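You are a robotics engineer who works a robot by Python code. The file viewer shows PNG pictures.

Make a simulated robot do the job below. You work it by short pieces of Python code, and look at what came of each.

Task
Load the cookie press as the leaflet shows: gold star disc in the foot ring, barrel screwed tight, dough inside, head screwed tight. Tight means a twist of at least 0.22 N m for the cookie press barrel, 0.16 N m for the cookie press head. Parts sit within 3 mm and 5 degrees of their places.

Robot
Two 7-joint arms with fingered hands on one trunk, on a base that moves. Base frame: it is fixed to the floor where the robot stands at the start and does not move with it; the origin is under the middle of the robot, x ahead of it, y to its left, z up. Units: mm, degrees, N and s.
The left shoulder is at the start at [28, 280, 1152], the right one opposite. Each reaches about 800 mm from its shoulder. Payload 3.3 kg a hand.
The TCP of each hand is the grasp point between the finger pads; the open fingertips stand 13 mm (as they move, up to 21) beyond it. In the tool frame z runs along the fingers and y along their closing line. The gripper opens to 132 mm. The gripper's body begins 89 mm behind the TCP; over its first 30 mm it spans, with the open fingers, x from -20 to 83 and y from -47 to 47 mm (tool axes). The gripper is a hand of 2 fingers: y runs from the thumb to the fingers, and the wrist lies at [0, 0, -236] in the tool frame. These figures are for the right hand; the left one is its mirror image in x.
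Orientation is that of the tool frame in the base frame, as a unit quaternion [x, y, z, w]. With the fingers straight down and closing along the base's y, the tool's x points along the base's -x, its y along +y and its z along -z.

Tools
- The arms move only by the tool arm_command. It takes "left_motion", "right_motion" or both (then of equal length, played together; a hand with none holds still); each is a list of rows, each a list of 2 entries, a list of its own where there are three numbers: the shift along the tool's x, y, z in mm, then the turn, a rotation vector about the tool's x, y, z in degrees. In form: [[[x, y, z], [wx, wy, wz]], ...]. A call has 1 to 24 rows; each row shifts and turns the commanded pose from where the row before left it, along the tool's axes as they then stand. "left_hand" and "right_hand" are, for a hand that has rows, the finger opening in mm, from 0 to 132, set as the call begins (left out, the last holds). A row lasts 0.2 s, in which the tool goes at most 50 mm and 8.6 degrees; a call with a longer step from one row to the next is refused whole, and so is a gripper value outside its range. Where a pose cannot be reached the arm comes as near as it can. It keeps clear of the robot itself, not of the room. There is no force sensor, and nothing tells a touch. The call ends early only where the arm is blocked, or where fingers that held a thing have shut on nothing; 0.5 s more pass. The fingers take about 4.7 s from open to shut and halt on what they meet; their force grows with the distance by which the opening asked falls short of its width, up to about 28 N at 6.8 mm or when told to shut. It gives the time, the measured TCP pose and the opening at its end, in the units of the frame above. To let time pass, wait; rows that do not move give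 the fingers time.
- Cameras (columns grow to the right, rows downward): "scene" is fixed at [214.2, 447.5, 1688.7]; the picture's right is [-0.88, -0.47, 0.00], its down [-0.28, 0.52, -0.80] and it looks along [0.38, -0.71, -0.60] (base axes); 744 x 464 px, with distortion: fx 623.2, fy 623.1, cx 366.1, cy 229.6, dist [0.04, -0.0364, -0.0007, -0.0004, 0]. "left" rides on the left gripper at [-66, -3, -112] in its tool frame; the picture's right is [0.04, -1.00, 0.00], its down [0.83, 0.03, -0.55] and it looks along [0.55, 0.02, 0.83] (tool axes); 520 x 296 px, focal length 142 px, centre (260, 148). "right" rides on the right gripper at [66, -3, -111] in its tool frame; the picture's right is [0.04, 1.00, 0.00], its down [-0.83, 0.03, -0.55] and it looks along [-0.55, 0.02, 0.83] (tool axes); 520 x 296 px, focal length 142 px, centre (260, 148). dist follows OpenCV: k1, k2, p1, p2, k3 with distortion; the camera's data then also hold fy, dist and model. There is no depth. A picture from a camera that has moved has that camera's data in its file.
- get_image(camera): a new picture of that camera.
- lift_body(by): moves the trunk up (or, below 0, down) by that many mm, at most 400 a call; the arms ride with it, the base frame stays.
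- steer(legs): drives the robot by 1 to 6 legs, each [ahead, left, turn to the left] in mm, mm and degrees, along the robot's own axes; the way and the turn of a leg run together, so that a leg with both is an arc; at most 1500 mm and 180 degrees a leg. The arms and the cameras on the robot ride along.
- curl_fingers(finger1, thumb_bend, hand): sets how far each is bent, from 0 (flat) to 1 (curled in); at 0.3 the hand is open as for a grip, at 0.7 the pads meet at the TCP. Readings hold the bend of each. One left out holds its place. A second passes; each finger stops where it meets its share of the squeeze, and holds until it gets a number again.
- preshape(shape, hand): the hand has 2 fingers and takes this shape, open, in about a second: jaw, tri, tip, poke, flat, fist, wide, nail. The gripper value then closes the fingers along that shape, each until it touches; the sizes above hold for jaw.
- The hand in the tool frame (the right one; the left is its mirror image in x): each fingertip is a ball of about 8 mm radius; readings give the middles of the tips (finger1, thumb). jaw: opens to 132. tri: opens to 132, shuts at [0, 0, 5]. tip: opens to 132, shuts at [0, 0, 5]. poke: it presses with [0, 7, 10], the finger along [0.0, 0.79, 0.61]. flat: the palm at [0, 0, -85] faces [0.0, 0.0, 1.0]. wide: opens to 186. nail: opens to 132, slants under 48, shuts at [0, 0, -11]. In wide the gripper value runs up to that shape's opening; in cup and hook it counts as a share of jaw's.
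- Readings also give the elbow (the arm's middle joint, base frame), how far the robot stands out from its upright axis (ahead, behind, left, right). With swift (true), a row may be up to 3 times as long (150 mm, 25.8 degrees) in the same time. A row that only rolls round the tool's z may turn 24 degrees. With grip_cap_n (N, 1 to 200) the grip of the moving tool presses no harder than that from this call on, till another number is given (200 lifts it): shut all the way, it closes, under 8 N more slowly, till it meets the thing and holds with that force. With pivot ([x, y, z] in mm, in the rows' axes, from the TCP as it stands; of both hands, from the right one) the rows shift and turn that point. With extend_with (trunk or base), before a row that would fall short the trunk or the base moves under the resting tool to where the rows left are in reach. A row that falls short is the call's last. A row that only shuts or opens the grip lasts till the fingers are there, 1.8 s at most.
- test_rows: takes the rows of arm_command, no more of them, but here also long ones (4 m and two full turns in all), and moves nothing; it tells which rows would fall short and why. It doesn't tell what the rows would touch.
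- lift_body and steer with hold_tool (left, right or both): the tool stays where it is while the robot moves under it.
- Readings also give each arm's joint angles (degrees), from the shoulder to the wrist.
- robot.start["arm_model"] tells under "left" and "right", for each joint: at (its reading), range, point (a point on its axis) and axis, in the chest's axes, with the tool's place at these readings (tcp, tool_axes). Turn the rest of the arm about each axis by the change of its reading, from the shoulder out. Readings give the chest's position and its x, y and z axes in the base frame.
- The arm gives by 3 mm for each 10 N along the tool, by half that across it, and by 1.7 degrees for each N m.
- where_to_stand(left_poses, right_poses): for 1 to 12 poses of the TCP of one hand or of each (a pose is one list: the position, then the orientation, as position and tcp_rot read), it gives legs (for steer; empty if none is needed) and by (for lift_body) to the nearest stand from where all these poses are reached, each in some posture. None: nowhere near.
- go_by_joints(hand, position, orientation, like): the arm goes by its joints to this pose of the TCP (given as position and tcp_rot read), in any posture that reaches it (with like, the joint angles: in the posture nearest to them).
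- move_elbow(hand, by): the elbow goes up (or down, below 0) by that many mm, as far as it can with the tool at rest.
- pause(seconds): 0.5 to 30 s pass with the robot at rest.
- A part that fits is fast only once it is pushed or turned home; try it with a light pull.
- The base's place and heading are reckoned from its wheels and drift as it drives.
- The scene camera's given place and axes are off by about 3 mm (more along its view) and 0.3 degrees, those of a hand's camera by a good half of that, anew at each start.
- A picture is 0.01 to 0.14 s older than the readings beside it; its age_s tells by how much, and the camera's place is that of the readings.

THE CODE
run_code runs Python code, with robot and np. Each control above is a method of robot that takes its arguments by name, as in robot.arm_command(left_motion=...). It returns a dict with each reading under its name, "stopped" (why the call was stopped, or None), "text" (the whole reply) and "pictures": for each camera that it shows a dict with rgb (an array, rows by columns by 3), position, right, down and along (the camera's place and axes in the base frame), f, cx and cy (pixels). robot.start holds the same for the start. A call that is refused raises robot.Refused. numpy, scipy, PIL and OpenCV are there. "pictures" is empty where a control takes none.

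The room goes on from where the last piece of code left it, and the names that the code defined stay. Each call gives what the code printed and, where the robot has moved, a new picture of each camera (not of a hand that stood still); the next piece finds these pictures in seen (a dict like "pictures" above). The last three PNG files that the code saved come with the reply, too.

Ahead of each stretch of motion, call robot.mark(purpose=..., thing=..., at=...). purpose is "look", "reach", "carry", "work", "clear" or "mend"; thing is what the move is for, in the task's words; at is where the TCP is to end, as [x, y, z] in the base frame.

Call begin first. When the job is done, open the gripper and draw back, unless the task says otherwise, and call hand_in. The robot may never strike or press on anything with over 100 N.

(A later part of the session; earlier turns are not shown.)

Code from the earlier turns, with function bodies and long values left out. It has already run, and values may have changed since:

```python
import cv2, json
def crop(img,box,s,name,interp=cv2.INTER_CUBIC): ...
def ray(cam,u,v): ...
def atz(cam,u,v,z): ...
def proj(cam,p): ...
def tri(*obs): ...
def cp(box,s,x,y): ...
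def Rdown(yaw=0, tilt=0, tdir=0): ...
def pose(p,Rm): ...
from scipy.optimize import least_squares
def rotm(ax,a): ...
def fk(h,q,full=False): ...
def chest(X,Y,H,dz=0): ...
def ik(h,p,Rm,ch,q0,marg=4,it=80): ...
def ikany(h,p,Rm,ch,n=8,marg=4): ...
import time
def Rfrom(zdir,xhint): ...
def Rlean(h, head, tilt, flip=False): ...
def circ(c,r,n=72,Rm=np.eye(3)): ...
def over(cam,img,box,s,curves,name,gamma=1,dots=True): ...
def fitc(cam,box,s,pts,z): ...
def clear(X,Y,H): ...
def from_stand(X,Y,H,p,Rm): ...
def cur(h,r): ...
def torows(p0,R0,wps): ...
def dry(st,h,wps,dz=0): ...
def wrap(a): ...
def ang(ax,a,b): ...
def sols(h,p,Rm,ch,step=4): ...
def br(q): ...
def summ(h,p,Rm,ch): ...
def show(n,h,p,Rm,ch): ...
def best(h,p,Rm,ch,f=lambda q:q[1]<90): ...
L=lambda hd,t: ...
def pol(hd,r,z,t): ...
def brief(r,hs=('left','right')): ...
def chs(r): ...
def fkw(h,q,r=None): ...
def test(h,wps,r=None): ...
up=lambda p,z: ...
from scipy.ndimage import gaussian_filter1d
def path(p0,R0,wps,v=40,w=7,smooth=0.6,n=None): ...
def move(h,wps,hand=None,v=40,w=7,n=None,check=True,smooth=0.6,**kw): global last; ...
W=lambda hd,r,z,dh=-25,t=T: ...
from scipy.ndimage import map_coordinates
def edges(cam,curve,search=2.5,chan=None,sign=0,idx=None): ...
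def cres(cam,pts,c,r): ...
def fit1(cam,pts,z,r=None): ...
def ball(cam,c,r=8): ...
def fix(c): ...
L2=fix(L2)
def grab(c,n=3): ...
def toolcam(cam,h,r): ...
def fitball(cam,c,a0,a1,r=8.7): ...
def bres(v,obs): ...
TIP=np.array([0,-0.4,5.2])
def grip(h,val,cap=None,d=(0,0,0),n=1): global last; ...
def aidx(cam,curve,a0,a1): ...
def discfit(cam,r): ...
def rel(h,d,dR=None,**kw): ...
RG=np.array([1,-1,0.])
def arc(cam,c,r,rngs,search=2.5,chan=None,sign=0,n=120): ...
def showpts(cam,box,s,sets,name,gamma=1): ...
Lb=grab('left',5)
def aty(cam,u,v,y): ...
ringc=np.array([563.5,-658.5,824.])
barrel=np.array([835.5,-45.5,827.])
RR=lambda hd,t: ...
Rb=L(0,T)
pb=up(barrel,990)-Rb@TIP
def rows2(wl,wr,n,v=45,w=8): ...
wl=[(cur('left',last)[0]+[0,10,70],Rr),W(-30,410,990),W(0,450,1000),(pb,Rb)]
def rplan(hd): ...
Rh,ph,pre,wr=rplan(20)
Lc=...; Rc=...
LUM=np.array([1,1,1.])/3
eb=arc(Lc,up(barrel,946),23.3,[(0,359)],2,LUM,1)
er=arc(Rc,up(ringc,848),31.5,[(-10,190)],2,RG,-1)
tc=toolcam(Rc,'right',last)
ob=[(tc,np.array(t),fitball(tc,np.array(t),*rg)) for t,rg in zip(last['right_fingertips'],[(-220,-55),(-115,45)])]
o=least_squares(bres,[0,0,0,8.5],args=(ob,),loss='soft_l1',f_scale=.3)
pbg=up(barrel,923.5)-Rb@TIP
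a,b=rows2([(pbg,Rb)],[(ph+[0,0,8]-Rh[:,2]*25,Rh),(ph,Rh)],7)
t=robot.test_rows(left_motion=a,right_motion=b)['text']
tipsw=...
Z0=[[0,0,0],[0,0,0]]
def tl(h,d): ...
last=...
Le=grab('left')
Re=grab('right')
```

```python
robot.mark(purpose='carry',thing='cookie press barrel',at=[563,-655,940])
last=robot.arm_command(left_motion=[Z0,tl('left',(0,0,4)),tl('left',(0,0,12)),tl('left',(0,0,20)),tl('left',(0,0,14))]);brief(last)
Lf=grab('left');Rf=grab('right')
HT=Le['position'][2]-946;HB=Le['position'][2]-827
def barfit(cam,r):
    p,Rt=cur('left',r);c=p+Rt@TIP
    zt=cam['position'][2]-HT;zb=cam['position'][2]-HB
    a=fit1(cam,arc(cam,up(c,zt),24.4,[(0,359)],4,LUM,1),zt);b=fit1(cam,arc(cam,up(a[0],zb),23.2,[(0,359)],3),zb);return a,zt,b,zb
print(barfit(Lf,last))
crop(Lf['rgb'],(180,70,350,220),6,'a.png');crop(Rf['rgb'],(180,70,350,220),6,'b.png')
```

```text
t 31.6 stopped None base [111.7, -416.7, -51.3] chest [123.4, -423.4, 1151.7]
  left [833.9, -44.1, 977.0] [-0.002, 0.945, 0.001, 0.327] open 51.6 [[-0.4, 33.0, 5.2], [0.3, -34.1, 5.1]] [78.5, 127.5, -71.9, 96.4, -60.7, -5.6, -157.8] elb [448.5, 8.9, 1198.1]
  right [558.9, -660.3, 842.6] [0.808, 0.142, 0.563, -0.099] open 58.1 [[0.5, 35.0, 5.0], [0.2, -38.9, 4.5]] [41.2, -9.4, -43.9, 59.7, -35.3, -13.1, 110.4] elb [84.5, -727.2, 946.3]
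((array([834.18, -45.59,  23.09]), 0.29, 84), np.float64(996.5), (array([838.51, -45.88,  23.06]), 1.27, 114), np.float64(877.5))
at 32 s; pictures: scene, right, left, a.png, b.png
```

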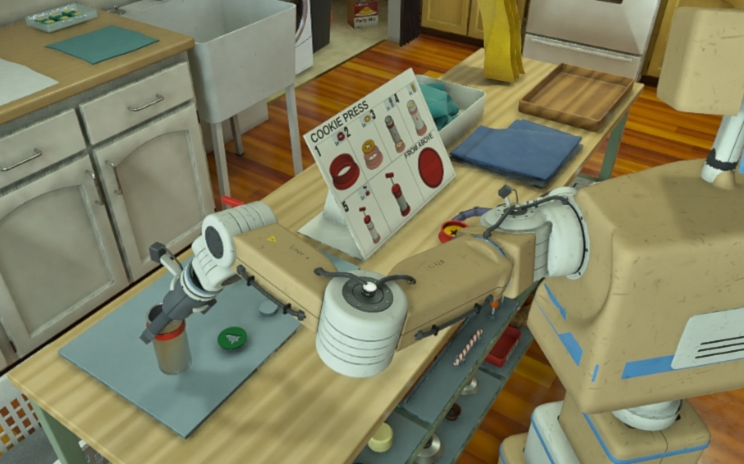

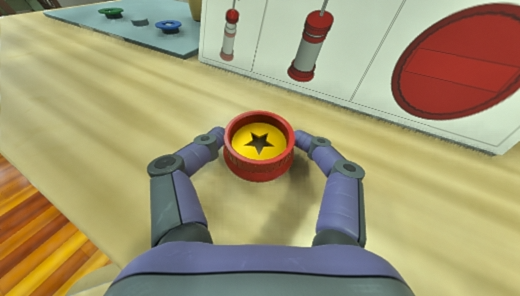

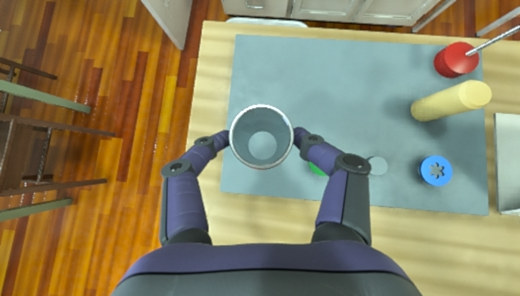

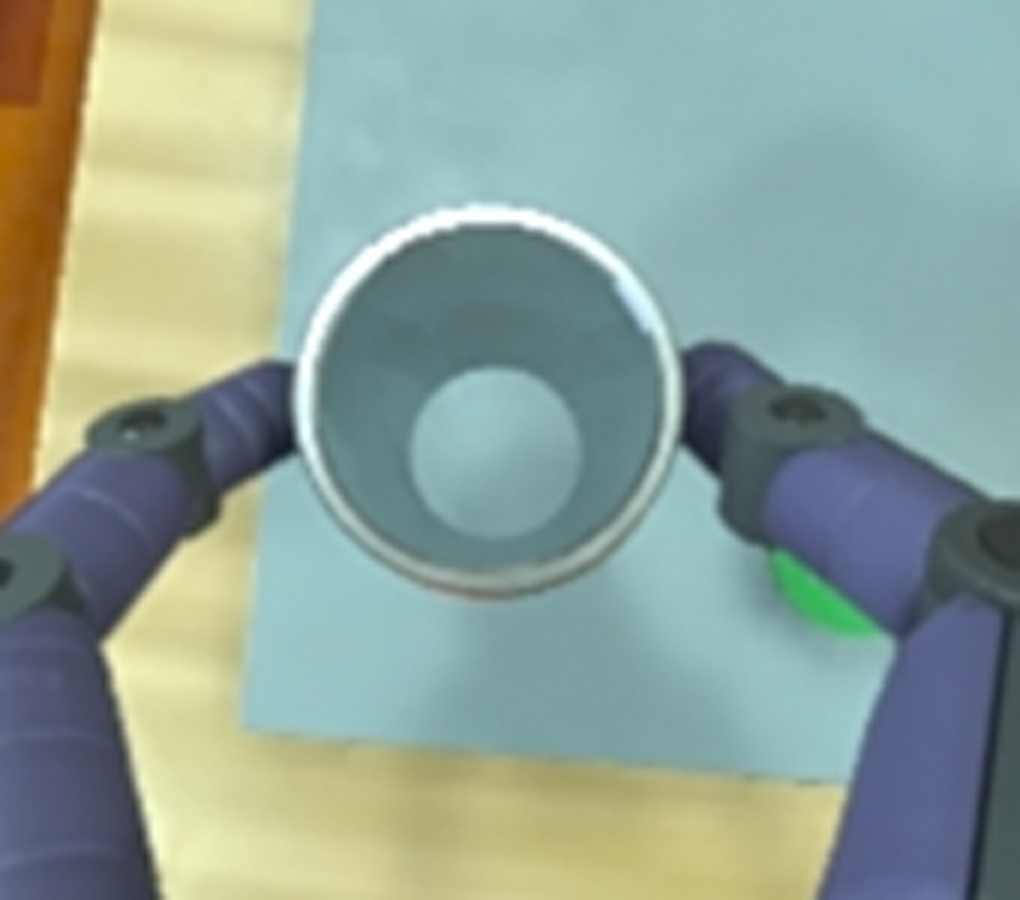

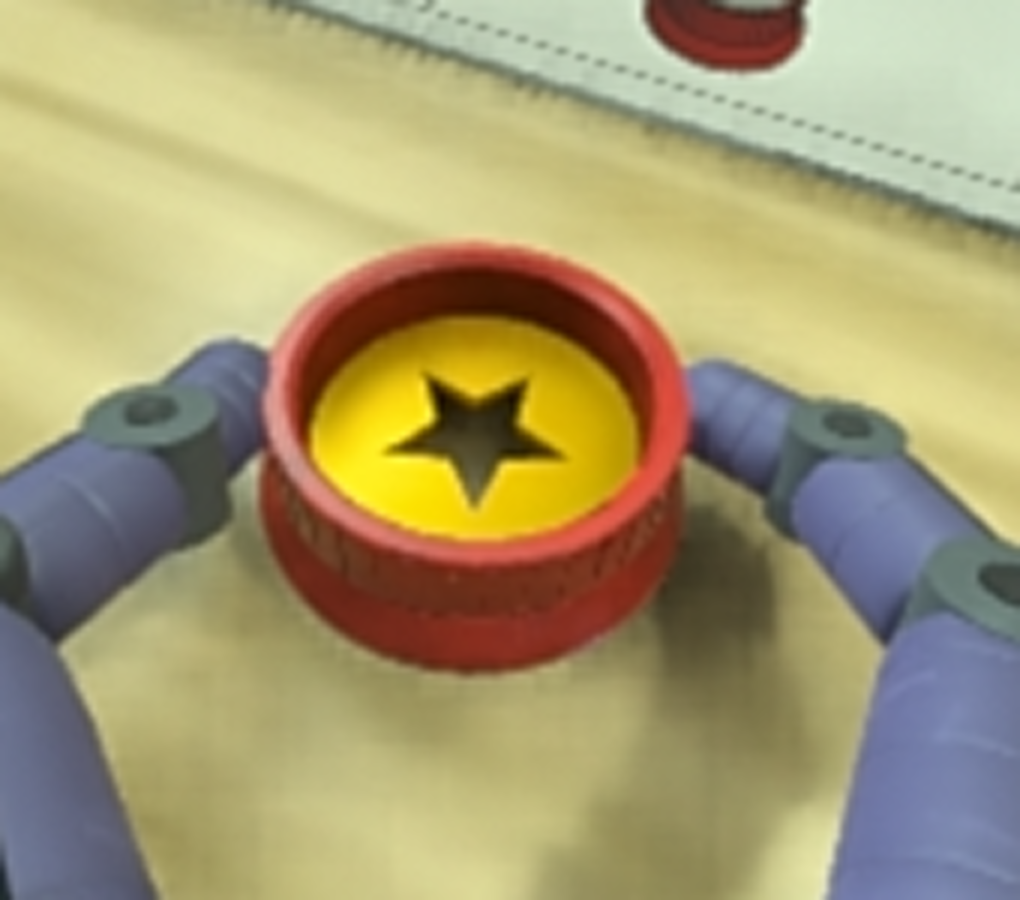

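```python
def barfit(cam,r,dt=7):
    p,Rt=cur('left',r);c=p+Rt@TIP
    zt=cam['position'][2]-HT-dt;zb=cam['position'][2]-HB-dt
    a=fit1(cam,arc(cam,up(c,zt),24.4,[(0,359)],3,LUM,1),zt);a=fit1(cam,arc(cam,up(a[0],zt),a[0][2],[(0,359)],2,LUM,1),zt)
    b=fit1(cam,arc(cam,up(a[0],zb),23.5,[(0,359)],4),zb);b=fit1(cam,arc(cam,up(b[0],zb),23.5,[(0,359)],2),zb);return a,round(zt,1),b,round(zb,1)
print(barfit(Lf,last))
time.sleep(1)
r=robot.get_image(camera='left');print(r.get('time_s'),r.get('left_opening'));print(barfit(fix(r['pictures']['left']),last))
Sg=grab('scene')
over(Sg,Sg['rgb'],(125,280,215,400),9,[circ((838.6,-33.1,829+50),26.8),circ((838.6,-33.1,829+43),26.8),circ((838.6,-33.1,919+43),29.9)],'a.png')
_=over(L2,L2['rgb'],(0,140,160,270),6,[circ((836.6,-46.3,827),26.3),circ((836.6,-46.3,915),29),circ((836.6,-46.3,929),29),circ((836.6,-46.3,945),26.5)],'b.png')
```

```text
((array([835.4 , -45.53,  24.58]), 0.3, 119), np.float64(989.5), (array([839.24, -45.84,  23.75]), 0.17, 120), np.float64(870.5))
None None
((array([835.42, -45.51,  24.6 ]), 0.3, 119), np.float64(989.5), (array([839.24, -45.84,  23.76]), 0.18, 120), np.float64(870.5))
at 32 s; pictures: a.png, b.png
```

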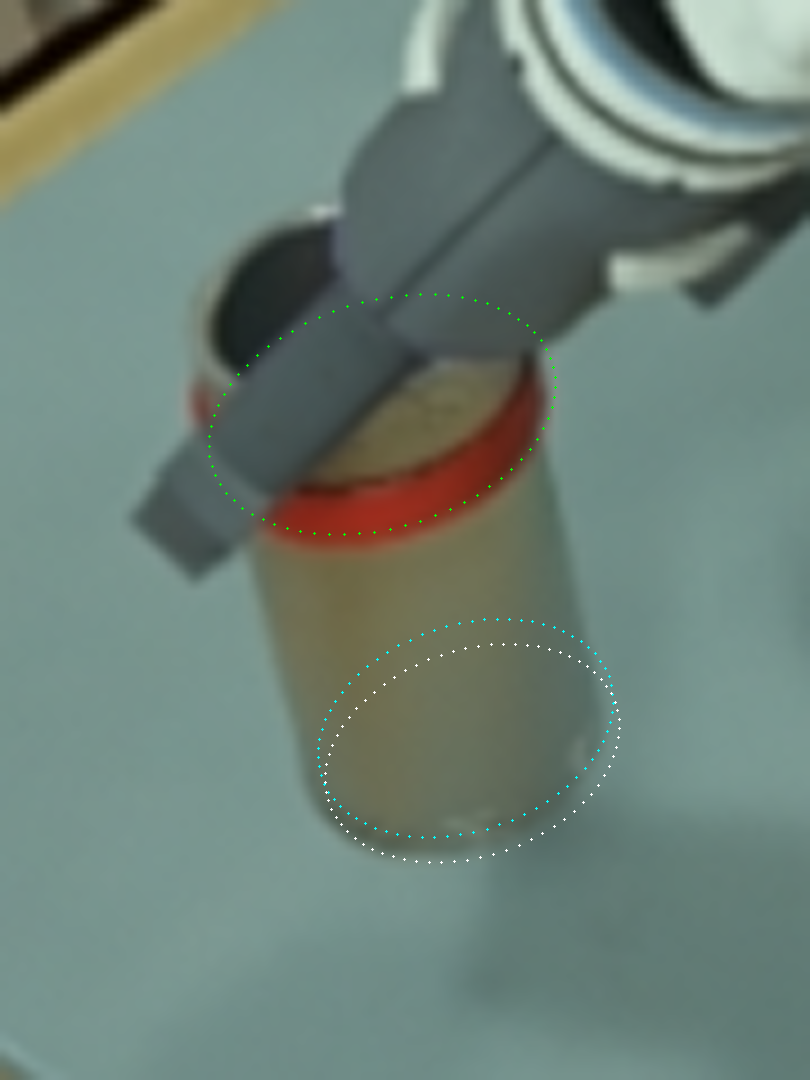

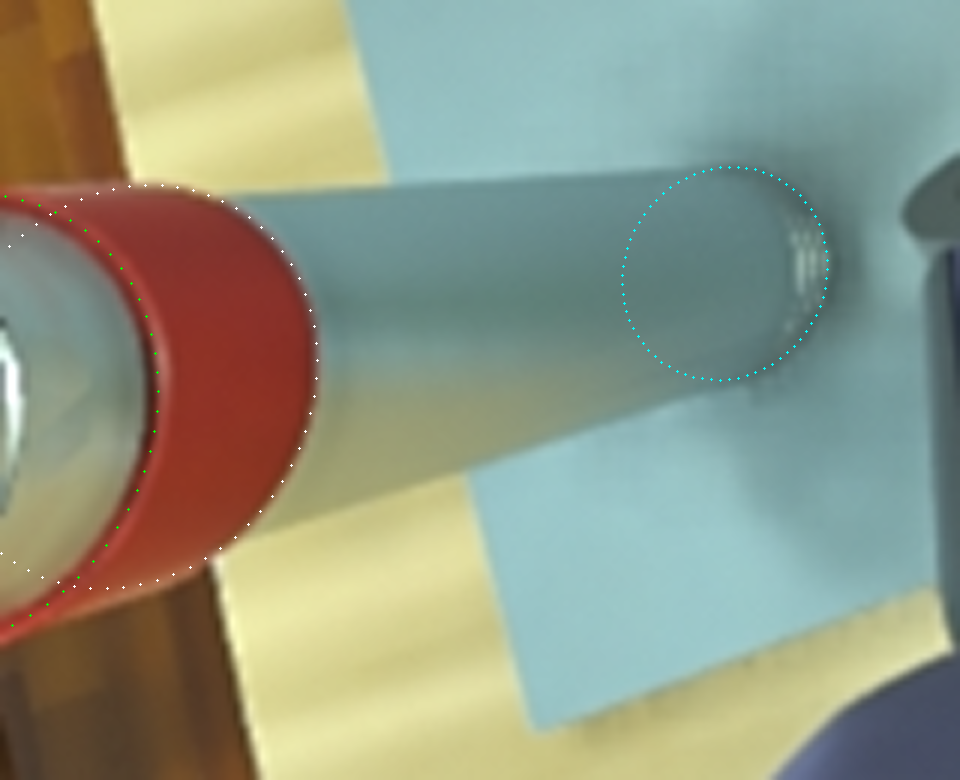

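```python
last=robot.pause(seconds=1.0);brief(last)
Lg=grab('left');print(barfit(Lg,last))
```

```text
t 32.6 stopped None base [111.7, -416.7, -51.3] chest [123.5, -423.4, 1151.7]
  left [833.5, -44.1, 976.5] [-0.002, 0.945, 0.001, 0.327] open 51.6 [[-0.4, 33.0, 5.2], [0.3, -34.1, 5.1]] [78.6, 127.6, -72.0, 96.6, -60.6, -5.7, -157.7] elb [447.4, 11.6, 1195.9]
  right [559.0, -660.2, 842.7] [0.808, 0.142, 0.563, -0.099] open 58.1 [[0.5, 35.0, 5.0], [0.2, -38.9, 4.5]] [41.2, -9.4, -43.9, 59.7, -35.3, -13.1, 110.4] elb [84.5, -727.2, 946.3]
((array([835.39, -45.33,  24.58]), 0.3, 119), np.float64(989.4), (array([839.47, -45.62,  23.75]), 0.18, 120), np.float64(870.4))
at 33 s; pictures: scene
```

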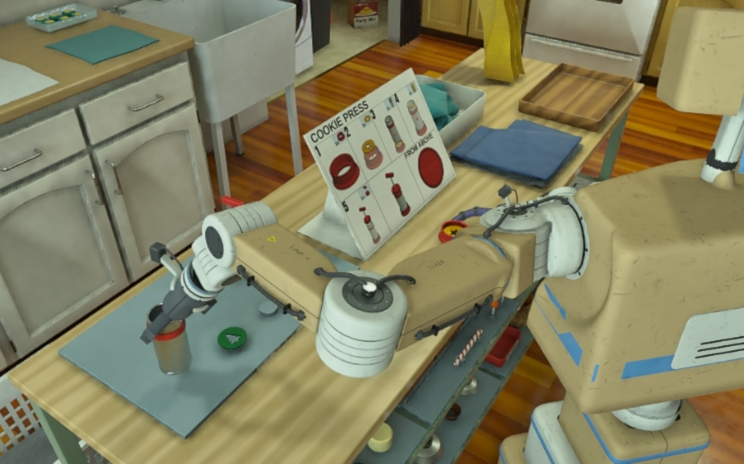

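```python
ringc=np.array([562.8,-657.5,824.]);Rr2=L(-86,36.3)
move('left',[W(5,455,1015),W(-30,402,1030),W(-48,420,1015),(up(ringc,985)-Rr2@TIP,Rr2),(up(ringc,964)-Rr2@TIP,Rr2,15)],v=38,w=6)
Lh=grab('left');Rhh=grab('right');bf=barfit(Lh,last);print(bf)
crop(Lh['rgb'],(210,90,310,190),10,'a.png')
_=over(Rhh,Rhh['rgb'],(160,0,360,200),5,[circ(up(bf[2][0],bf[3]),26.3),circ(up(ringc,848),31.5)],'b.png')
```

```text
21 rows
t 37.2 stopped None base [111.7, -416.7, -51.3] chest [122.8, -426.4, 1152.9]
  left [562.8, -654.7, 970.2] [0.65, 0.694, -0.214, 0.225] open 51.6 [[-0.4, 33.0, 5.2], [0.3, -34.1, 5.1]] [-42.8, 140.1, 42.8, 121.7, -32.5, -3.3, -137.5] elb [595.3, -297.1, 1304.3]
((array([ 563.36, -657.75,   24.02]), 0.33, 120), np.float64(981.3), (array([ 562.68, -657.58,   22.95]), 0.47, 120), np.float64(862.3))
at 37 s; pictures: scene, left, a.png, b.png
```

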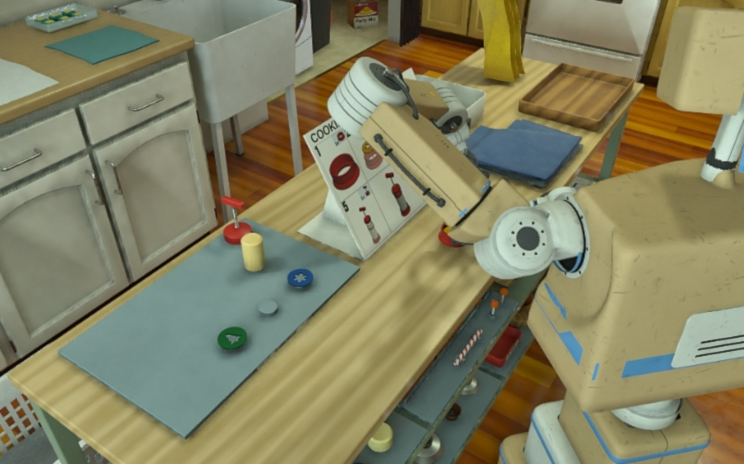

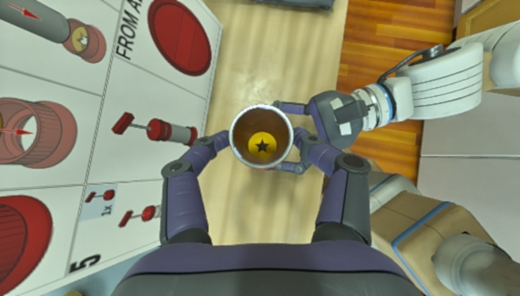

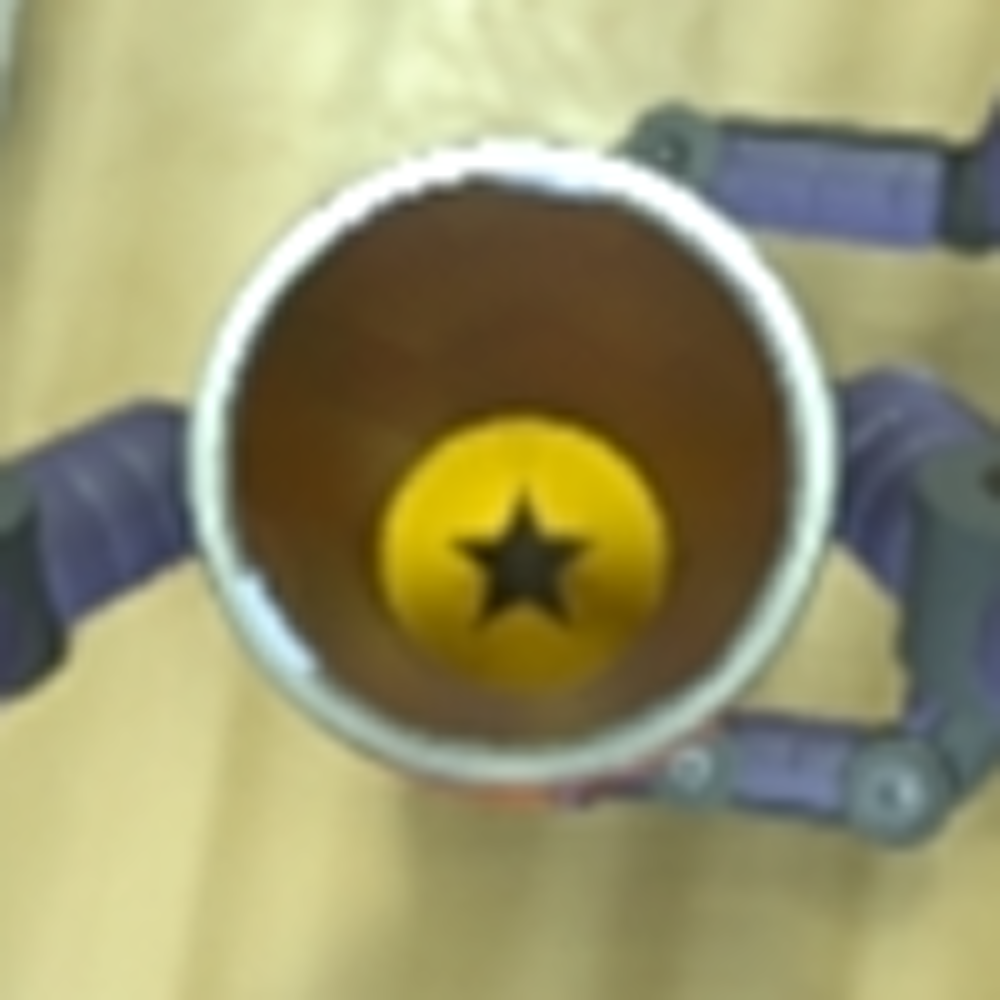

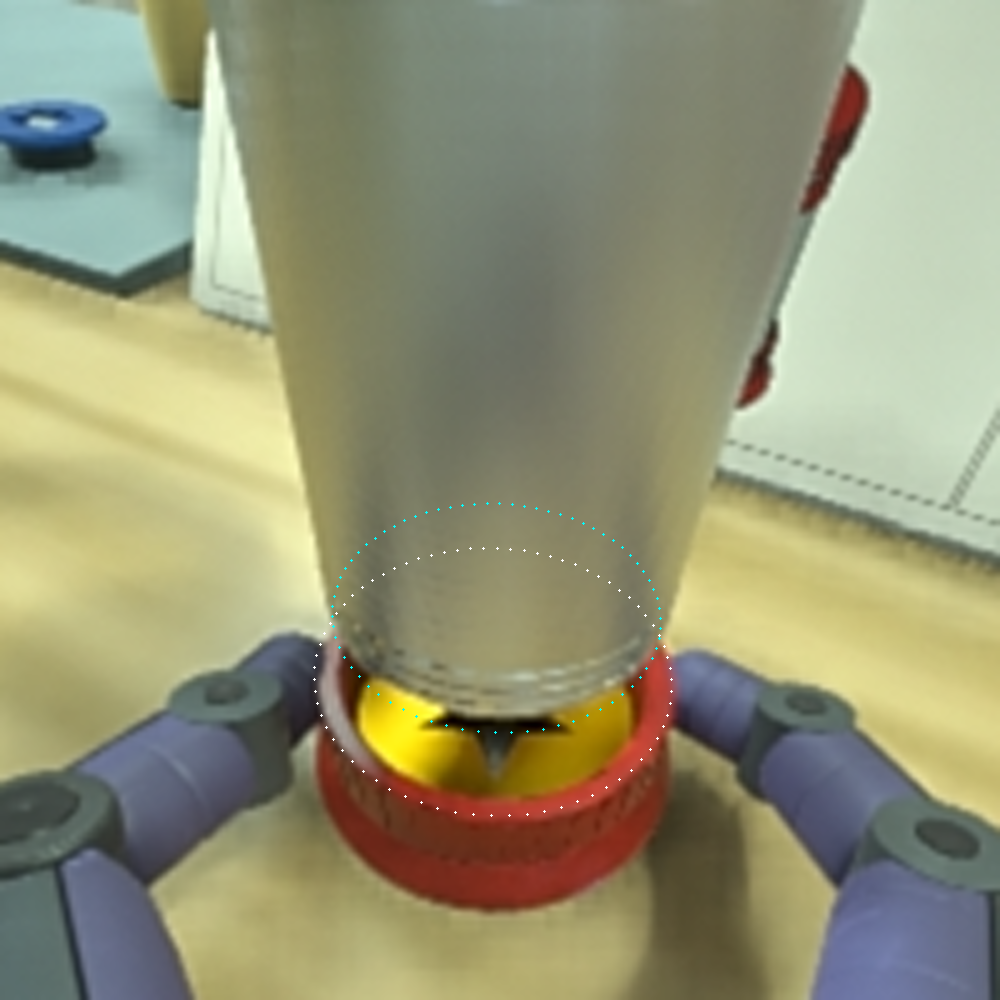

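```python
def starc(cam,z,c0,R=17):
    u0,v0=proj(cam,up(c0,z))[0];rp=R*cam['f']/(cam['position'][2]-z)
    im=cam['rgb'].astype(float)[...,0];vv,uu=np.mgrid[:im.shape[0],:im.shape[1]];m=np.hypot(uu-u0,vv-v0)<rp
    bg=cv2.morphologyEx(im,cv2.MORPH_CLOSE,cv2.getStructuringElement(cv2.MORPH_ELLIPSE,(int(rp*1.3)|1,)*2));lo=im[m].min()
    w=np.clip((bg-im)/(bg-lo+1e-6),0,1)*m;w[w<0.25]=0
    return atz(cam,(w*uu).sum()/w.sum(),(w*vv).sum()/w.sum(),z).round(2)
print(starc(Lh,834.5,ringc),starc(Lb,834.5,(562.7,-658.7)))
tp=[(525,480),(596,538),(577,628),(476,632),(446,538)];print(np.mean([atz(Lh,*cp((210,90),10,*a),834.5) for a in tp],0))
# barrel axis from the right camera's silhouette
def sil(cam,c,r,zs,search=5):
    o=cam['position'];d=np.array(c[:2])-o[:2];D=np.linalg.norm(d);f=d/D;n=np.array([-f[1],f[0]]);out=[]
    for z in zs:
        an=[]
        for s in (1,-1):
            t=np.array(c[:2])+r*(s*n*np.sqrt(1-(r/D)**2)-f*r/D);u,v=proj(cam,up(t,z))[0]
            us=np.arange(u-search,u+search,.1);im=cam['rgb'].astype(float)
            g=np.linalg.norm(gaussian_filter1d(np.stack([map_coordinates(im[...,k],[us*0+v,us],order=1) for k in range(3)],1),6,axis=0,order=1),axis=1)
            _,dd=ray(cam,us[np.argmax(g)],v);an.append(np.arctan2(dd[1],dd[0]))
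        D2=r/np.sin(abs(an[0]-an[1])/2);m=np.mean(an);out.append([z,*(o[:2]+D2*np.array([np.cos(m),np.sin(m)]))])
    return np.round(out,1)
print(sil(Rhh,ringc,26.3,[885,900,915,930,938]))
print(fit1(Rf,arc(Rf,up(ringc,848),31.5,[(20,160)],3,RG,-1),848,31.4),fit1(Rf,arc(Rf,up(ringc,824),36,[(190,350)],3,RG,-1),824))
print(atz(Rhh,*cp((160,0),5,497,717),866))
```

```text
[ 562.82 -656.24  834.5 ] [ 562.73 -659.23  834.5 ]
[ 562.67174245 -657.47213393  834.5       ]
[[ 885.   562.4 -657.9]
 [ 900.   562.8 -657.8]
 [ 915.   560.9 -659.3]
 [ 930.   562.1 -658.2]
 [ 938.   562.2 -655.9]]
(array([ 561.45, -658.76,   25.  ]), 0.23, 46) (array([ 562.45, -658.52,   35.78]), 0.08, 49)
[ 537.82580503 -666.85706286  866.        ]
at 37 s; pictures: none, as the robot has not moved
```

```python
def look2(n=3,box=(160,0,360,200),s=5):
    l=grab('left',n);r_=grab('right',n);crop(l['rgb'],(210,90,310,190),8,'a.png');crop(r_['rgb'],box,s,'b.png');return l,r_
rel('left',(0,0,-22),v=6)
Li,Ri=look2();print(barfit(Li,last))
```

```text
5 rows
t 38.4 stopped None base [111.7, -416.7, -51.3] chest [122.8, -426.4, 1152.9]
  left [562.2, -656.3, 948.4] [0.65, 0.694, -0.214, 0.225] open 51.6 [[-0.4, 33.0, 5.2], [0.3, -34.1, 5.1]] [-46.2, 140.4, 41.6, 121.7, -30.3, -6.8, -139.0] elb [603.8, -304.1, 1292.4]
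((array([ 562.13, -657.27,   23.91]), 0.28, 120), np.float64(959.9), (array([ 561.08, -657.38,   23.17]), 0.91, 117), np.float64(840.9))
at 38 s; pictures: scene, left, a.png, b.png
```

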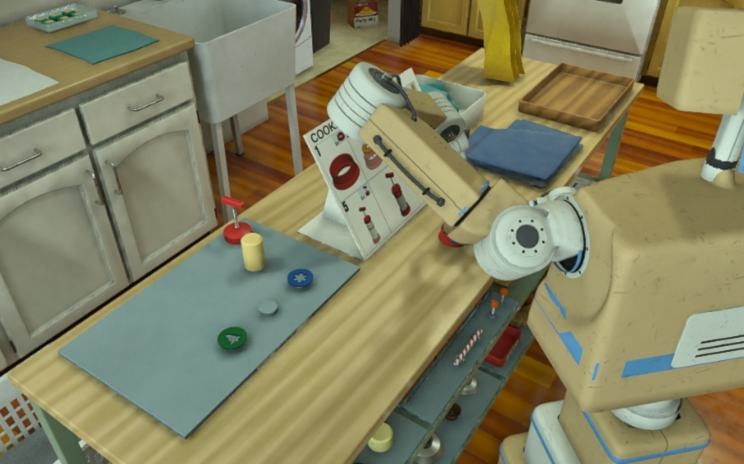

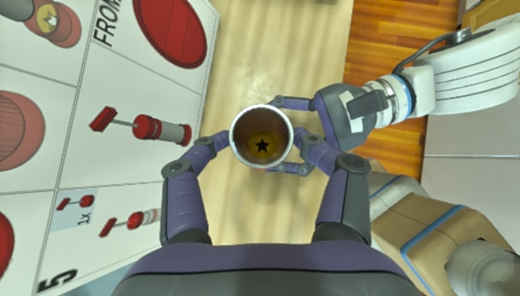

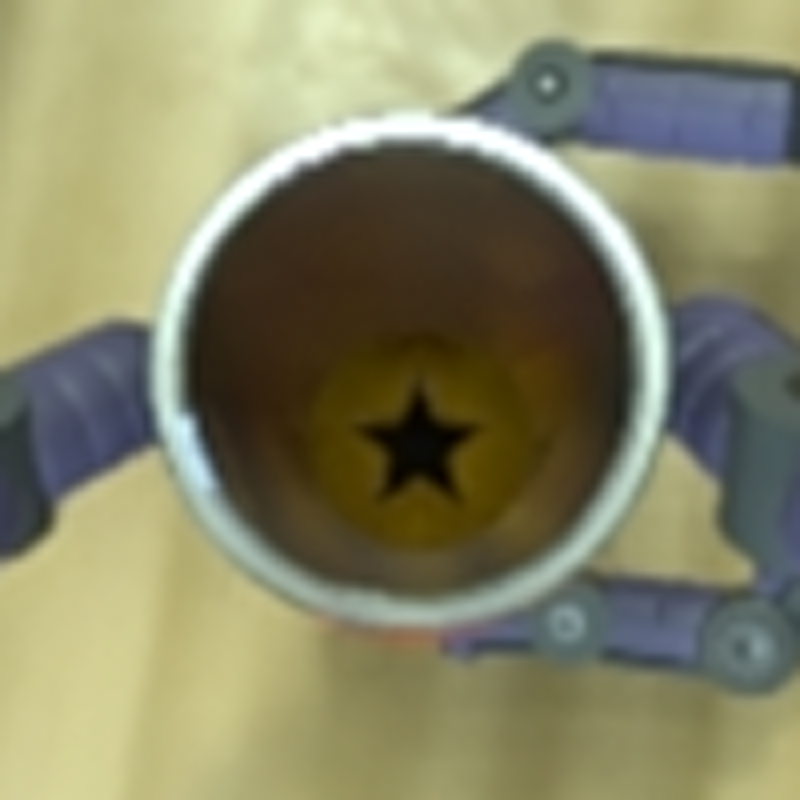

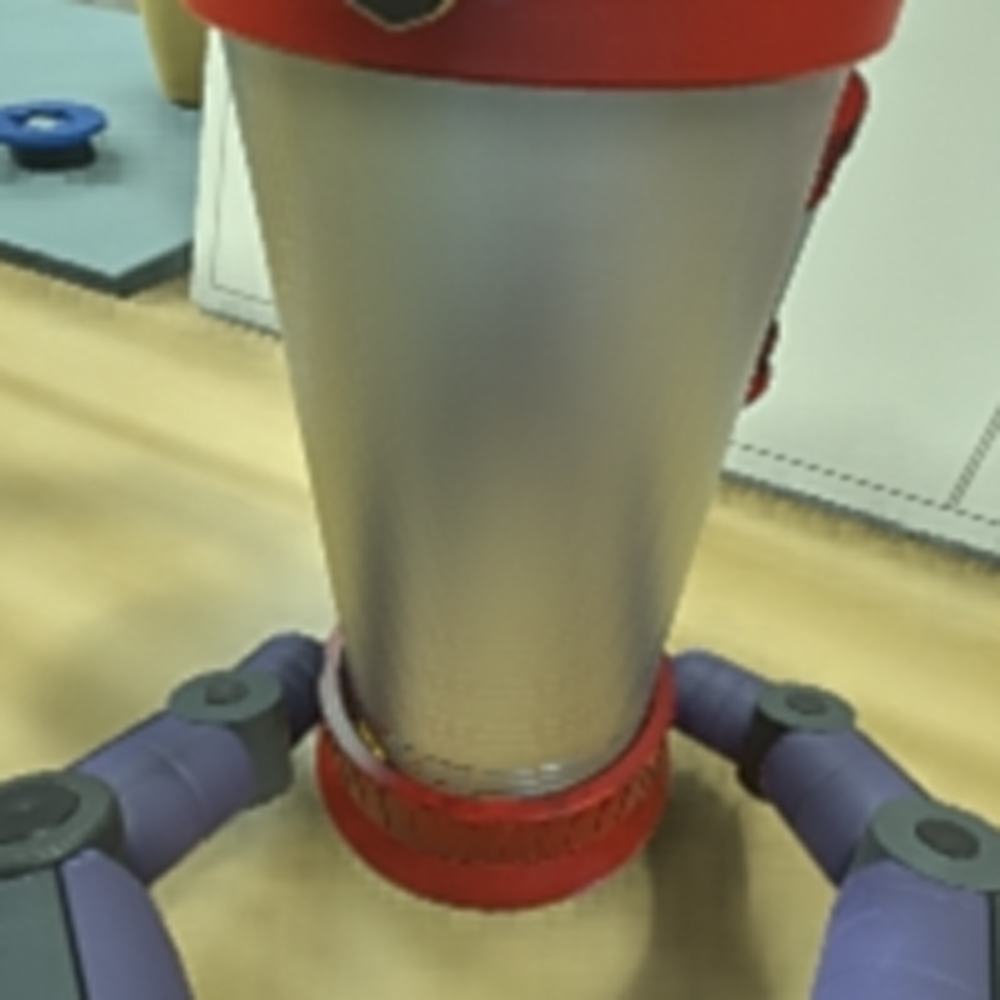

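```python
def bandz(cam):
    s=sil(cam,ringc,26.3,[875,885,900,912],6);c=np.median(s[2:,1:],0)
    im=cam['rgb'].astype(float);col=im[:70,258:276,1].mean(1);g=gaussian_filter1d(np.interp(np.arange(0,69,.1),np.arange(70),col),6,order=1);v=np.argmax(g)*.1
    o,d=ray(cam,267,v);t=(np.linalg.norm(c-o[:2])-29)/np.linalg.norm(d[:2])
    return round(float(v),1),round(float(o[2]+d[2]*t),2),s[[0,-1],1:].tolist()
print(bandz(Ri))
rel('left',(0,1,-6),v=3)
Lj,Rj=look2();print(barfit(Lj,last));print(bandz(Rj))
```

```text
(17.0, 930.38, [[562.7, -658.8], [561.8, -659.5]])
4 rows
t 39.4 stopped None base [111.7, -416.7, -51.3] chest [122.5, -426.3, 1153.0]
  left [560.2, -655.8, 942.2] [0.648, 0.695, -0.214, 0.227] open 51.6 [[-0.2, 33.7, 4.9], [0.3, -34.1, 5.1]] [-46.9, 140.4, 41.4, 122.2, -29.8, -8.2, -139.2] elb [603.9, -307.3, 1291.7]
((array([ 560.62, -658.08,   24.05]), 0.34, 120), np.float64(955.8), (array([ 560.57, -657.73,   23.29]), 1.12, 114), np.float64(836.8))
(32.9, 927.94, [[562.8, -657.2], [560.5, -658.7]])
at 39 s; pictures: scene, left, a.png, b.png
```

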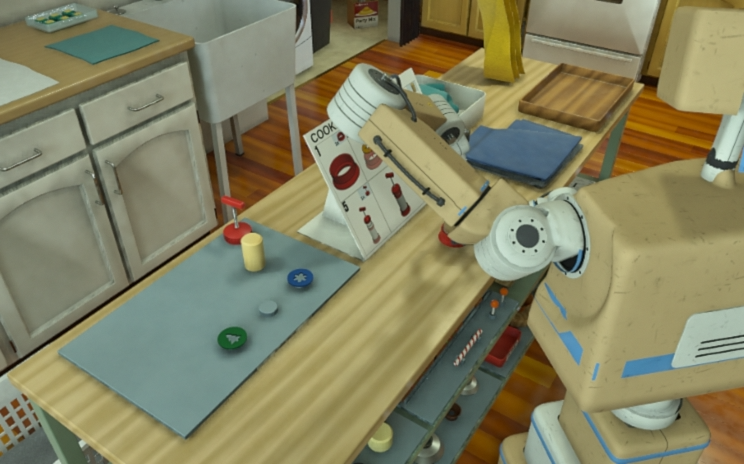

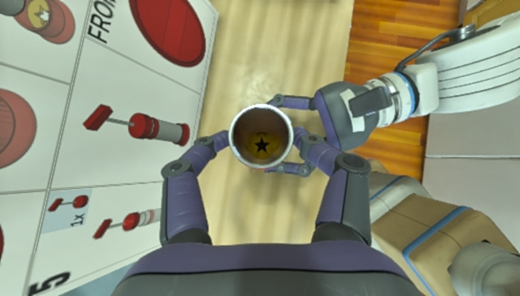

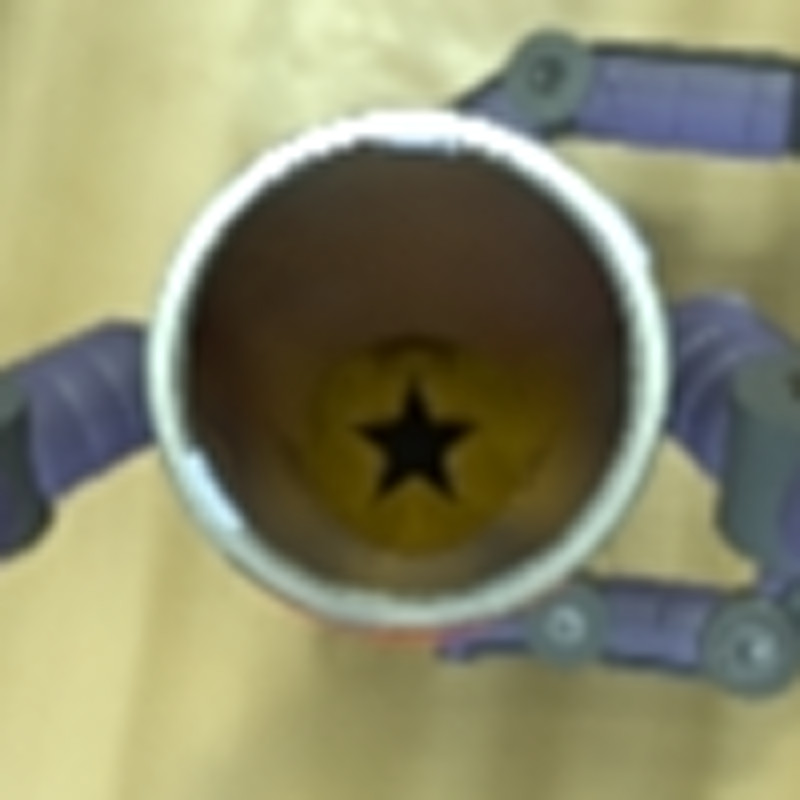

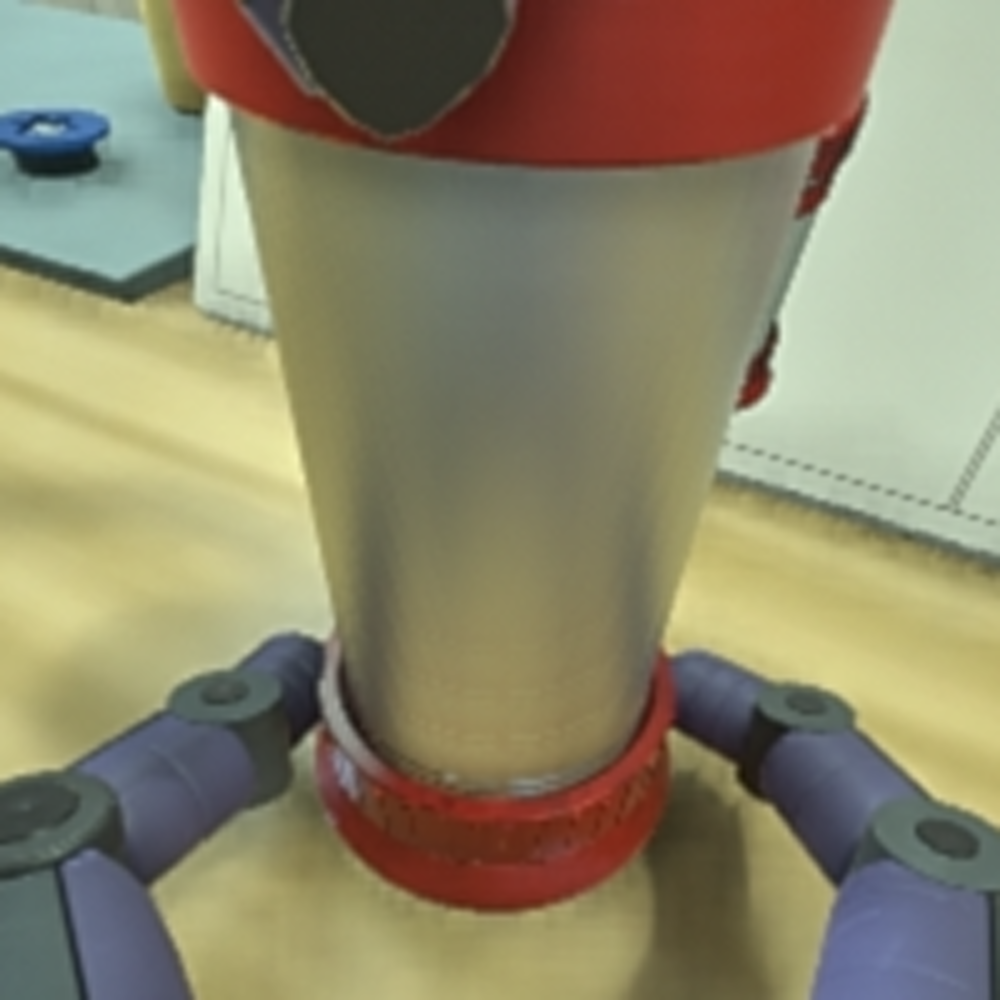

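```python
ch=chs(last)
for m,q in sols('left',up(ringc,950),L(-86,0),ch,6): print(round(m),q.round(),fkw('left',q)[2][3].round())
print(test('left',[(up(ringc,975),L(-86,20)),(up(ringc,985),L(-86,0)),(up(ringc,950),L(-86,0))]))
print(test('left',[(up(ringc,950),L(-86,0))]))
print(test('left',[(up(ringc,950),L(-86,50)),(up(ringc,950),L(-50,40)),(up(ringc,950),L(-50,0))]))
```

```text
6 [ 118.   12. -117.   72.  -78.   31. -158.] [ 546. -448. 1268.]
12 [ 121.   11. -123.   74.  -72.   34. -154.] [ 541. -446. 1279.]
18 [ 124.   10. -128.   76.  -66.   37. -151.] [ 535. -445. 1289.]
14 [ 126.    9. -133.   78.  -60.   40. -148.] [ 529. -445. 1298.]
9 [ 128.    8. -138.   80.  -54.   42. -144.] [ 522. -444. 1306.]
5 [ 130.    6. -142.   81.  -48.   44. -141.] [ 515. -445. 1314.]
1 [ 132.    5. -146.   82.  -42.   45. -138.] [ 508. -445. 1320.]
left hand would fall short: row 2, 3 (row 2: joint 1, 2 at its end (1 is at the shoulder); short by 9.0 mm and 18.0 degrees; another posture of the arm reaches the last pose; with extend_with the robot looks for a place from which the rows are in reach)
left hand would fall short: row 1 (row 1: joint 1, 2 at its end (1 is at the shoulder); short by 4.0 mm and 18.0 degrees; another posture of the arm reaches the last pose; with extend_with the robot looks for a place from which the rows are in reach)
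left hand would fall short: row 2, 3 (row 2: joint 1, 2 at its end (1 is at the shoulder); short by 1.0 mm and 7.0 degrees; another posture of the arm reaches the last pose; with extend_with the robot looks for a place from which the rows are in reach)
at 39 s; pictures: scene
```

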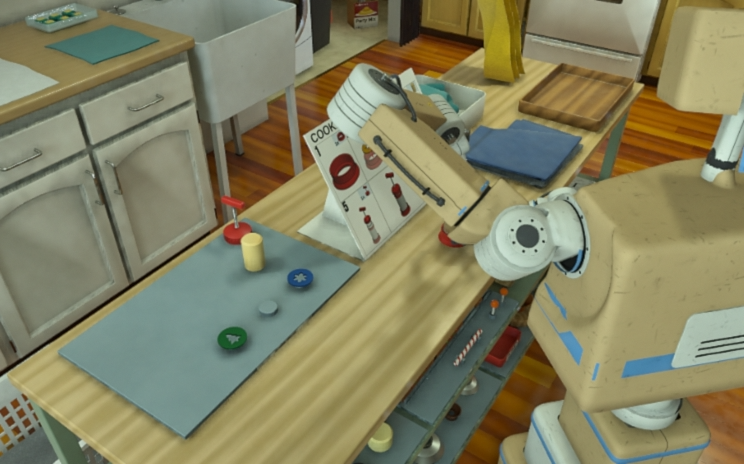

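```python
qa,_=ik('left',up(ringc,1000)+[0,10,0],Rr2,ch,last['left_joint angles']);print(qa.round())
sb=max(sols('left',up(ringc,1000),L(-86,0),ch,4),key=lambda x:x[0]);qb=sb[1];print(sb)
for s in np.linspace(0,1,9):
    p,Rt,pts=fkw('left',qa+s*(qb-qa));print(p.round(),Rt[:,2].round(2),pts[3].round())
end=[(up(ringc,1010),L(-86,10)),(up(ringc,950),L(-86,0))]
for via in [((590,-500,1000),-86,40),((600,-450,1000),-86,40),((620,-420,1000),-86,40),((620,-420,950),-86,40),((600,-450,950),-86,45),((600,-520,1000),-100,55),((600,-480,1000),-100,55),((600,-480,960),-100,55),((580,-520,1000),-120,55),((580,-480,960),-120,45),((620,-380,960),-86,45),((660,-380,960),-70,45),((700,-330,960),-50,40)]:
    print(via,test('left',[(up(ringc,1000),Rr2),(np.array(via[0],float),L(*via[1:]))]+end)[:110])
```

```text
[ -38.  139.   43.  122.  -35.    1. -136.]
(np.float64(15.660954244058445), array([ 130.13391894,    7.35744497, -131.33904576,   72.82517527,
        -68.        ,   45.87849318, -154.33335069]))
[ 563. -648. 1000.] [ 0.04 -0.59 -0.81] [ 592. -283. 1318.]
[ 710. -550. 1034.] [ 0.24 -0.59 -0.77] [ 588. -175. 1301.]
[ 757. -475. 1002.] [ 0.21 -0.63 -0.75] [ 585. -108. 1235.]
[ 728. -485.  939.] [ 0.   -0.72 -0.69] [ 596. -103. 1152.]
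[ 647. -559.  903.] [-0.3  -0.75 -0.59] [ 618. -159. 1093.]
[ 548. -631.  902.] [-0.56 -0.61 -0.56] [ 636. -251. 1086.]
[ 480. -661.  910.] [-0.65 -0.34 -0.68] [ 632. -345. 1136.]
[ 486. -663.  927.] [-0.44 -0.11 -0.89] [ 592. -414. 1224.]
[ 563. -658. 1000.] [-0. -0. -1.] [ 516. -441. 1317.]
((590, -500, 1000), -86, 40) left hand would fall short: row 3, 4 (row 3: joint 2 at its end (1 is at the shoulder); short by 25.0 mm and 5
((600, -450, 1000), -86, 40) left hand would fall short: row 3, 4 (row 3: joint 2, 5 at its end (1 is at the shoulder); short by 28.0 mm an
((620, -420, 1000), -86, 40) left hand would fall short: row 3, 4 (row 3: joint 2 at its end (1 is at the shoulder); short by 31.0 mm and 4
((620, -420, 950), -86, 40) left hand would fall short: row 2, 3, 4 (row 2: joint 7 at its end (1 is at the shoulder); short by 34.0 mm an
((600, -450, 950), -86, 45) left hand would fall short: row 2, 3, 4 (row 2: joint 4, 5, 7 at its end (1 is at the shoulder); short by 15.0
((600, -520, 1000), -100, 55) left hand would fall short: row 2, 3, 4 (row 2: joint 7 at its end (1 is at the shoulder); short by 32.0 mm an
((600, -480, 1000), -100, 55) left hand would fall short: row 2, 3, 4 (row 2: joint 7 at its end (1 is at the shoulder); short by 60.0 mm an
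((600, -480, 960), -100, 55) left hand would fall short: row 2, 3, 4 (row 2: joint 7 at its end (1 is at the shoulder); short by 67.0 mm an
((580, -520, 1000), -120, 55) left hand would fall short: row 2, 3, 4 (row 2: joint 2, 7 at its end (1 is at the shoulder); short by 28.0 mm
((580, -480, 960), -120, 45) left hand would fall short: row 2, 3, 4 (row 2: joint 2, 7 at its end (1 is at the shoulder); short by 60.0 mm
((620, -380, 960), -86, 45) left hand would fall short: row 2, 3, 4 (row 2: joint 5, 7 at its end (1 is at the shoulder); short by 70.0 mm
((660, -380, 960), -70, 45) left hand would fall short: row 2, 3, 4 (row 2: joint 5, 7 at its end (1 is at the shoulder); short by 22.0 mm
((700, -330, 960), -50, 40) left hand would fall short: row 3, 4 (row 3: joint 2, 5 at its end (1 is at the shoulder); short by 37.0 mm an
at 39 s; pictures: scene
```

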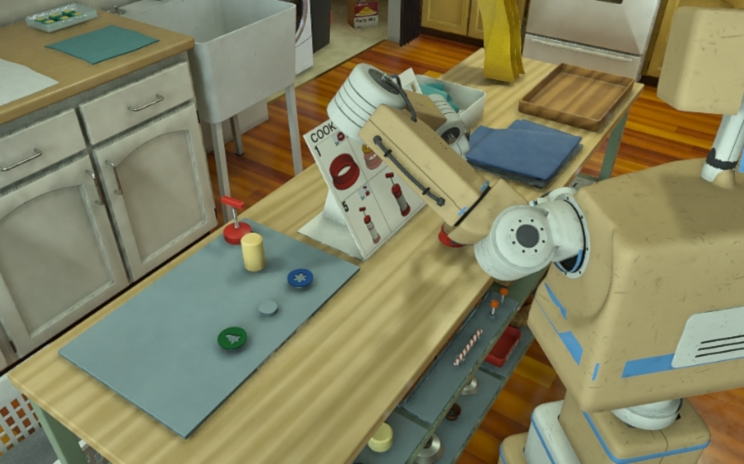

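```python
roll=lambda Rm,a:Rm@rotm([0,0,1],np.radians(a))
for via in [((690,-400,980),-60,38),((670,-420,980),-70,38),((700,-370,980),-50,38),((640,-430,980),-85,42)]:
    print(via)
    for m,q in sols('left',via[0],L(*via[1:]),ch,10):
        if q[4]<0: print('   ',round(m),q.round(),fkw('left',q)[2][3].round())
    for tot in (320,345):
        Rv=L(*via[1:]);pv=np.array(via[0],float);p1=up(ringc,1000)+[0,10,0]
        w=[(p1,Rr2),((p1+pv)/2,roll(L(-80,38),-110)),(pv,roll(Rv,-220)),(pv,roll(Rv,-tot)),((p1+pv)/2,roll(L(-80,35),-tot+15)),(up(ringc,1010),roll(L(-86,0),-300)),(up(ringc,950),roll(L(-86,0),-300))]
        print(tot,test('left',w)[:130])
```

```text
((690, -400, 980), -60, 38)
    9 [ 103.  102.  -77.  135.  -74.   -1. -155.] [ 555.  -53. 1152.]
    9 [  75.  105.  -56.  135.  -64.   -0. -154.] [ 545.  -46. 1184.]
    9 [  56.  110.  -45.  135.  -54.    0. -154.] [ 536.  -45. 1217.]
    9 [  43.  116.  -40.  135.  -44.    1. -154.] [ 527.  -50. 1250.]
    9 [  34.  122.  -38.  135.  -34.    1. -153.] [ 519.  -61. 1281.]
    9 [  26.  127.  -38.  135.  -24.    1. -153.] [ 512.  -77. 1311.]
    9 [  18.  133.  -39.  135.  -14.    1. -152.] [ 507.  -98. 1337.]
    8 [  12.  139.  -41.  135.   -4.    1. -152.] [ 504. -124. 1360.]
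320 left hand would fall short: row 6, 7 (row 6: joint 2, 5 at its end (1 is at the shoulder); short by 46.0 mm and 11.0 degrees; anot
345 left hand would fall short: row 4, 5, 6 (row 4: joint 5, 7 at its end (1 is at the shoulder); short by 1.0 mm and 16.0 degrees; an
((670, -420, 980), -70, 38)
    10 [ 114.  100.  -86.  134.  -74.    4. -162.] [ 563.  -62. 1145.]
    10 [  79.  103.  -59.  134.  -64.    5. -162.] [ 554.  -53. 1176.]
    10 [  57.  108.  -44.  134.  -54.    5. -162.] [ 545.  -51. 1209.]
    10 [  43.  113.  -38.  134.  -44.    5. -161.] [ 536.  -54. 1242.]
    10 [  33.  119.  -36.  134.  -34.    6. -161.] [ 528.  -64. 1273.]
    10 [  25.  125.  -36.  134.  -24.    6. -160.] [ 521.  -78. 1303.]
    10 [  18.  131.  -37.  134.  -14.    6. -159.] [ 515.  -98. 1330.]
    10 [  11.  137.  -39.  134.   -4.    6. -159.] [ 511. -122. 1354.]
320 left hand would fall short: row 6, 7 (row 6: joint 2, 5 at its end (1 is at the shoulder); short by 44.0 mm and 11.0 degrees; anot
345 left hand would fall short: row 4, 5, 6 (row 4: joint 5, 7 at its end (1 is at the shoulder); short by 1.0 mm and 8.0 degrees; ano
((700, -370, 980), -50, 38)
    6 [  93.  106.  -68.  138.  -74.   -4. -146.] [ 539.  -39. 1162.]
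    6 [  72.  110.  -54.  138.  -64.   -4. -146.] [ 528.  -34. 1195.]
    6 [  57.  115.  -47.  138.  -54.   -4. -146.] [ 518.  -35. 1228.]
    6 [  46.  120.  -44.  138.  -44.   -4. -146.] [ 509.  -42. 1260.]
    6 [  36.  126.  -42.  138.  -34.   -4. -146.] [ 502.  -54. 1292.]
    6 [  28.  131.  -43.  138.  -24.   -4. -146.] [ 496.  -72. 1320.]
    6 [  21.  136.  -44.  138.  -14.   -4. -146.] [ 492.  -95. 1346.]
    5 [  14.  142.  -46.  138.   -4.   -4. -146.] [ 490. -122. 1368.]
320 left hand would fall short: row 6, 7 (row 6: joint 2, 5 at its end (1 is at the shoulder); short by 49.0 mm and 11.0 degrees; anot
345 left hand would fall short: row 4, 5 (row 4: joint 5, 7 at its end (1 is at the shoulder); short by 1.0 mm and 25.0 degrees; anoth
((640, -430, 980), -85, 42)
    10 [ -46.   75.   76.  132.  -74.   12. -179.] [ 556.  -58. 1114.]
    10 [ 134.  105. -104.  132.  -74.   12. -179.] [ 556.  -58. 1114.]
    12 [ 105.  105.  -83.  132.  -64.   13. -179.] [ 548.  -47. 1145.]
    11 [  79.  107.  -65.  133.  -54.   14. -178.] [ 540.  -41. 1177.]
    11 [  60.  111.  -53.  133.  -44.   14. -177.] [ 533.  -41. 1210.]
    11 [  46.  115.  -47.  133.  -34.   14. -177.] [ 527.  -47. 1242.]
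    11 [  35.  120.  -44.  133.  -24.   15. -176.] [ 522.  -58. 1273.]
    11 [  26.  126.  -43.  133.  -14.   15. -175.] [ 518.  -75. 1302.]
    11 [  18.  131.  -43.  133.   -4.   15. -175.] [ 516.  -96. 1328.]
320 left hand would fall short: row 6, 7 (row 6: joint 2, 5 at its end (1 is at the shoulder); short by 42.0 mm and 12.0 degrees; anot
345 left hand would fall short: row 5, 6 (row 5: joint 5, 7 at its end (1 is at the shoulder); short by 77.0 mm and 8.0 degrees; anoth
at 39 s; pictures: scene
```

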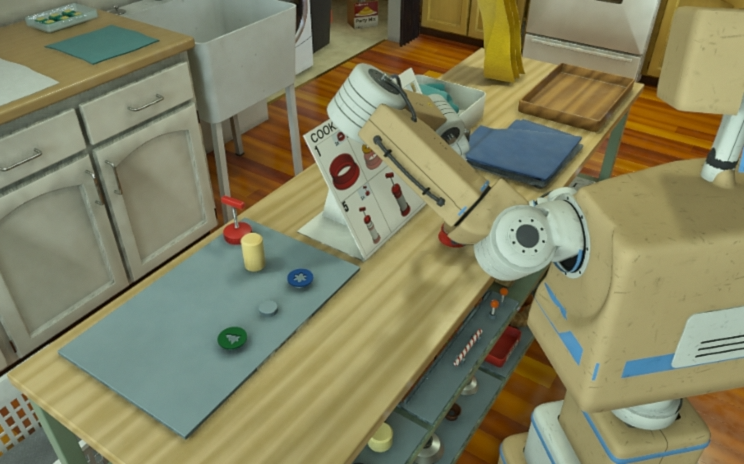

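```python
robot.mark(purpose='clear',thing='cookie press barrel',at=[632,-445,985])
last=robot.arm_command(left_motion=[tl('left',(2,0,0.5)),Z0],left_hand=74);brief(last,('left',))
Lk,Rk=look2();print(bandz(Rk))
print(fit1(Lk,arc(Lk,up(ringc,958),24,[(0,359)],4,LUM,1),958))
```

```text
t 40.3 stopped None base [111.7, -416.7, -51.3] chest [122.8, -426.4, 1152.8]
  left [563.6, -654.3, 941.6] [0.648, 0.695, -0.214, 0.225] open 73.6 [[0.2, 44.0, 5.2], [0.1, -46.0, 5.3]] [-47.2, 140.2, 41.2, 121.6, -29.6, -7.6, -139.7] elb [603.9, -305.5, 1288.8]
(32.5, 928.14, [[565.0, -658.1], [562.6, -659.5]])
(array([ 562.48, -657.87,   23.23]), 0.41, 120)
at 40 s; pictures: scene, left, a.png, b.png
```

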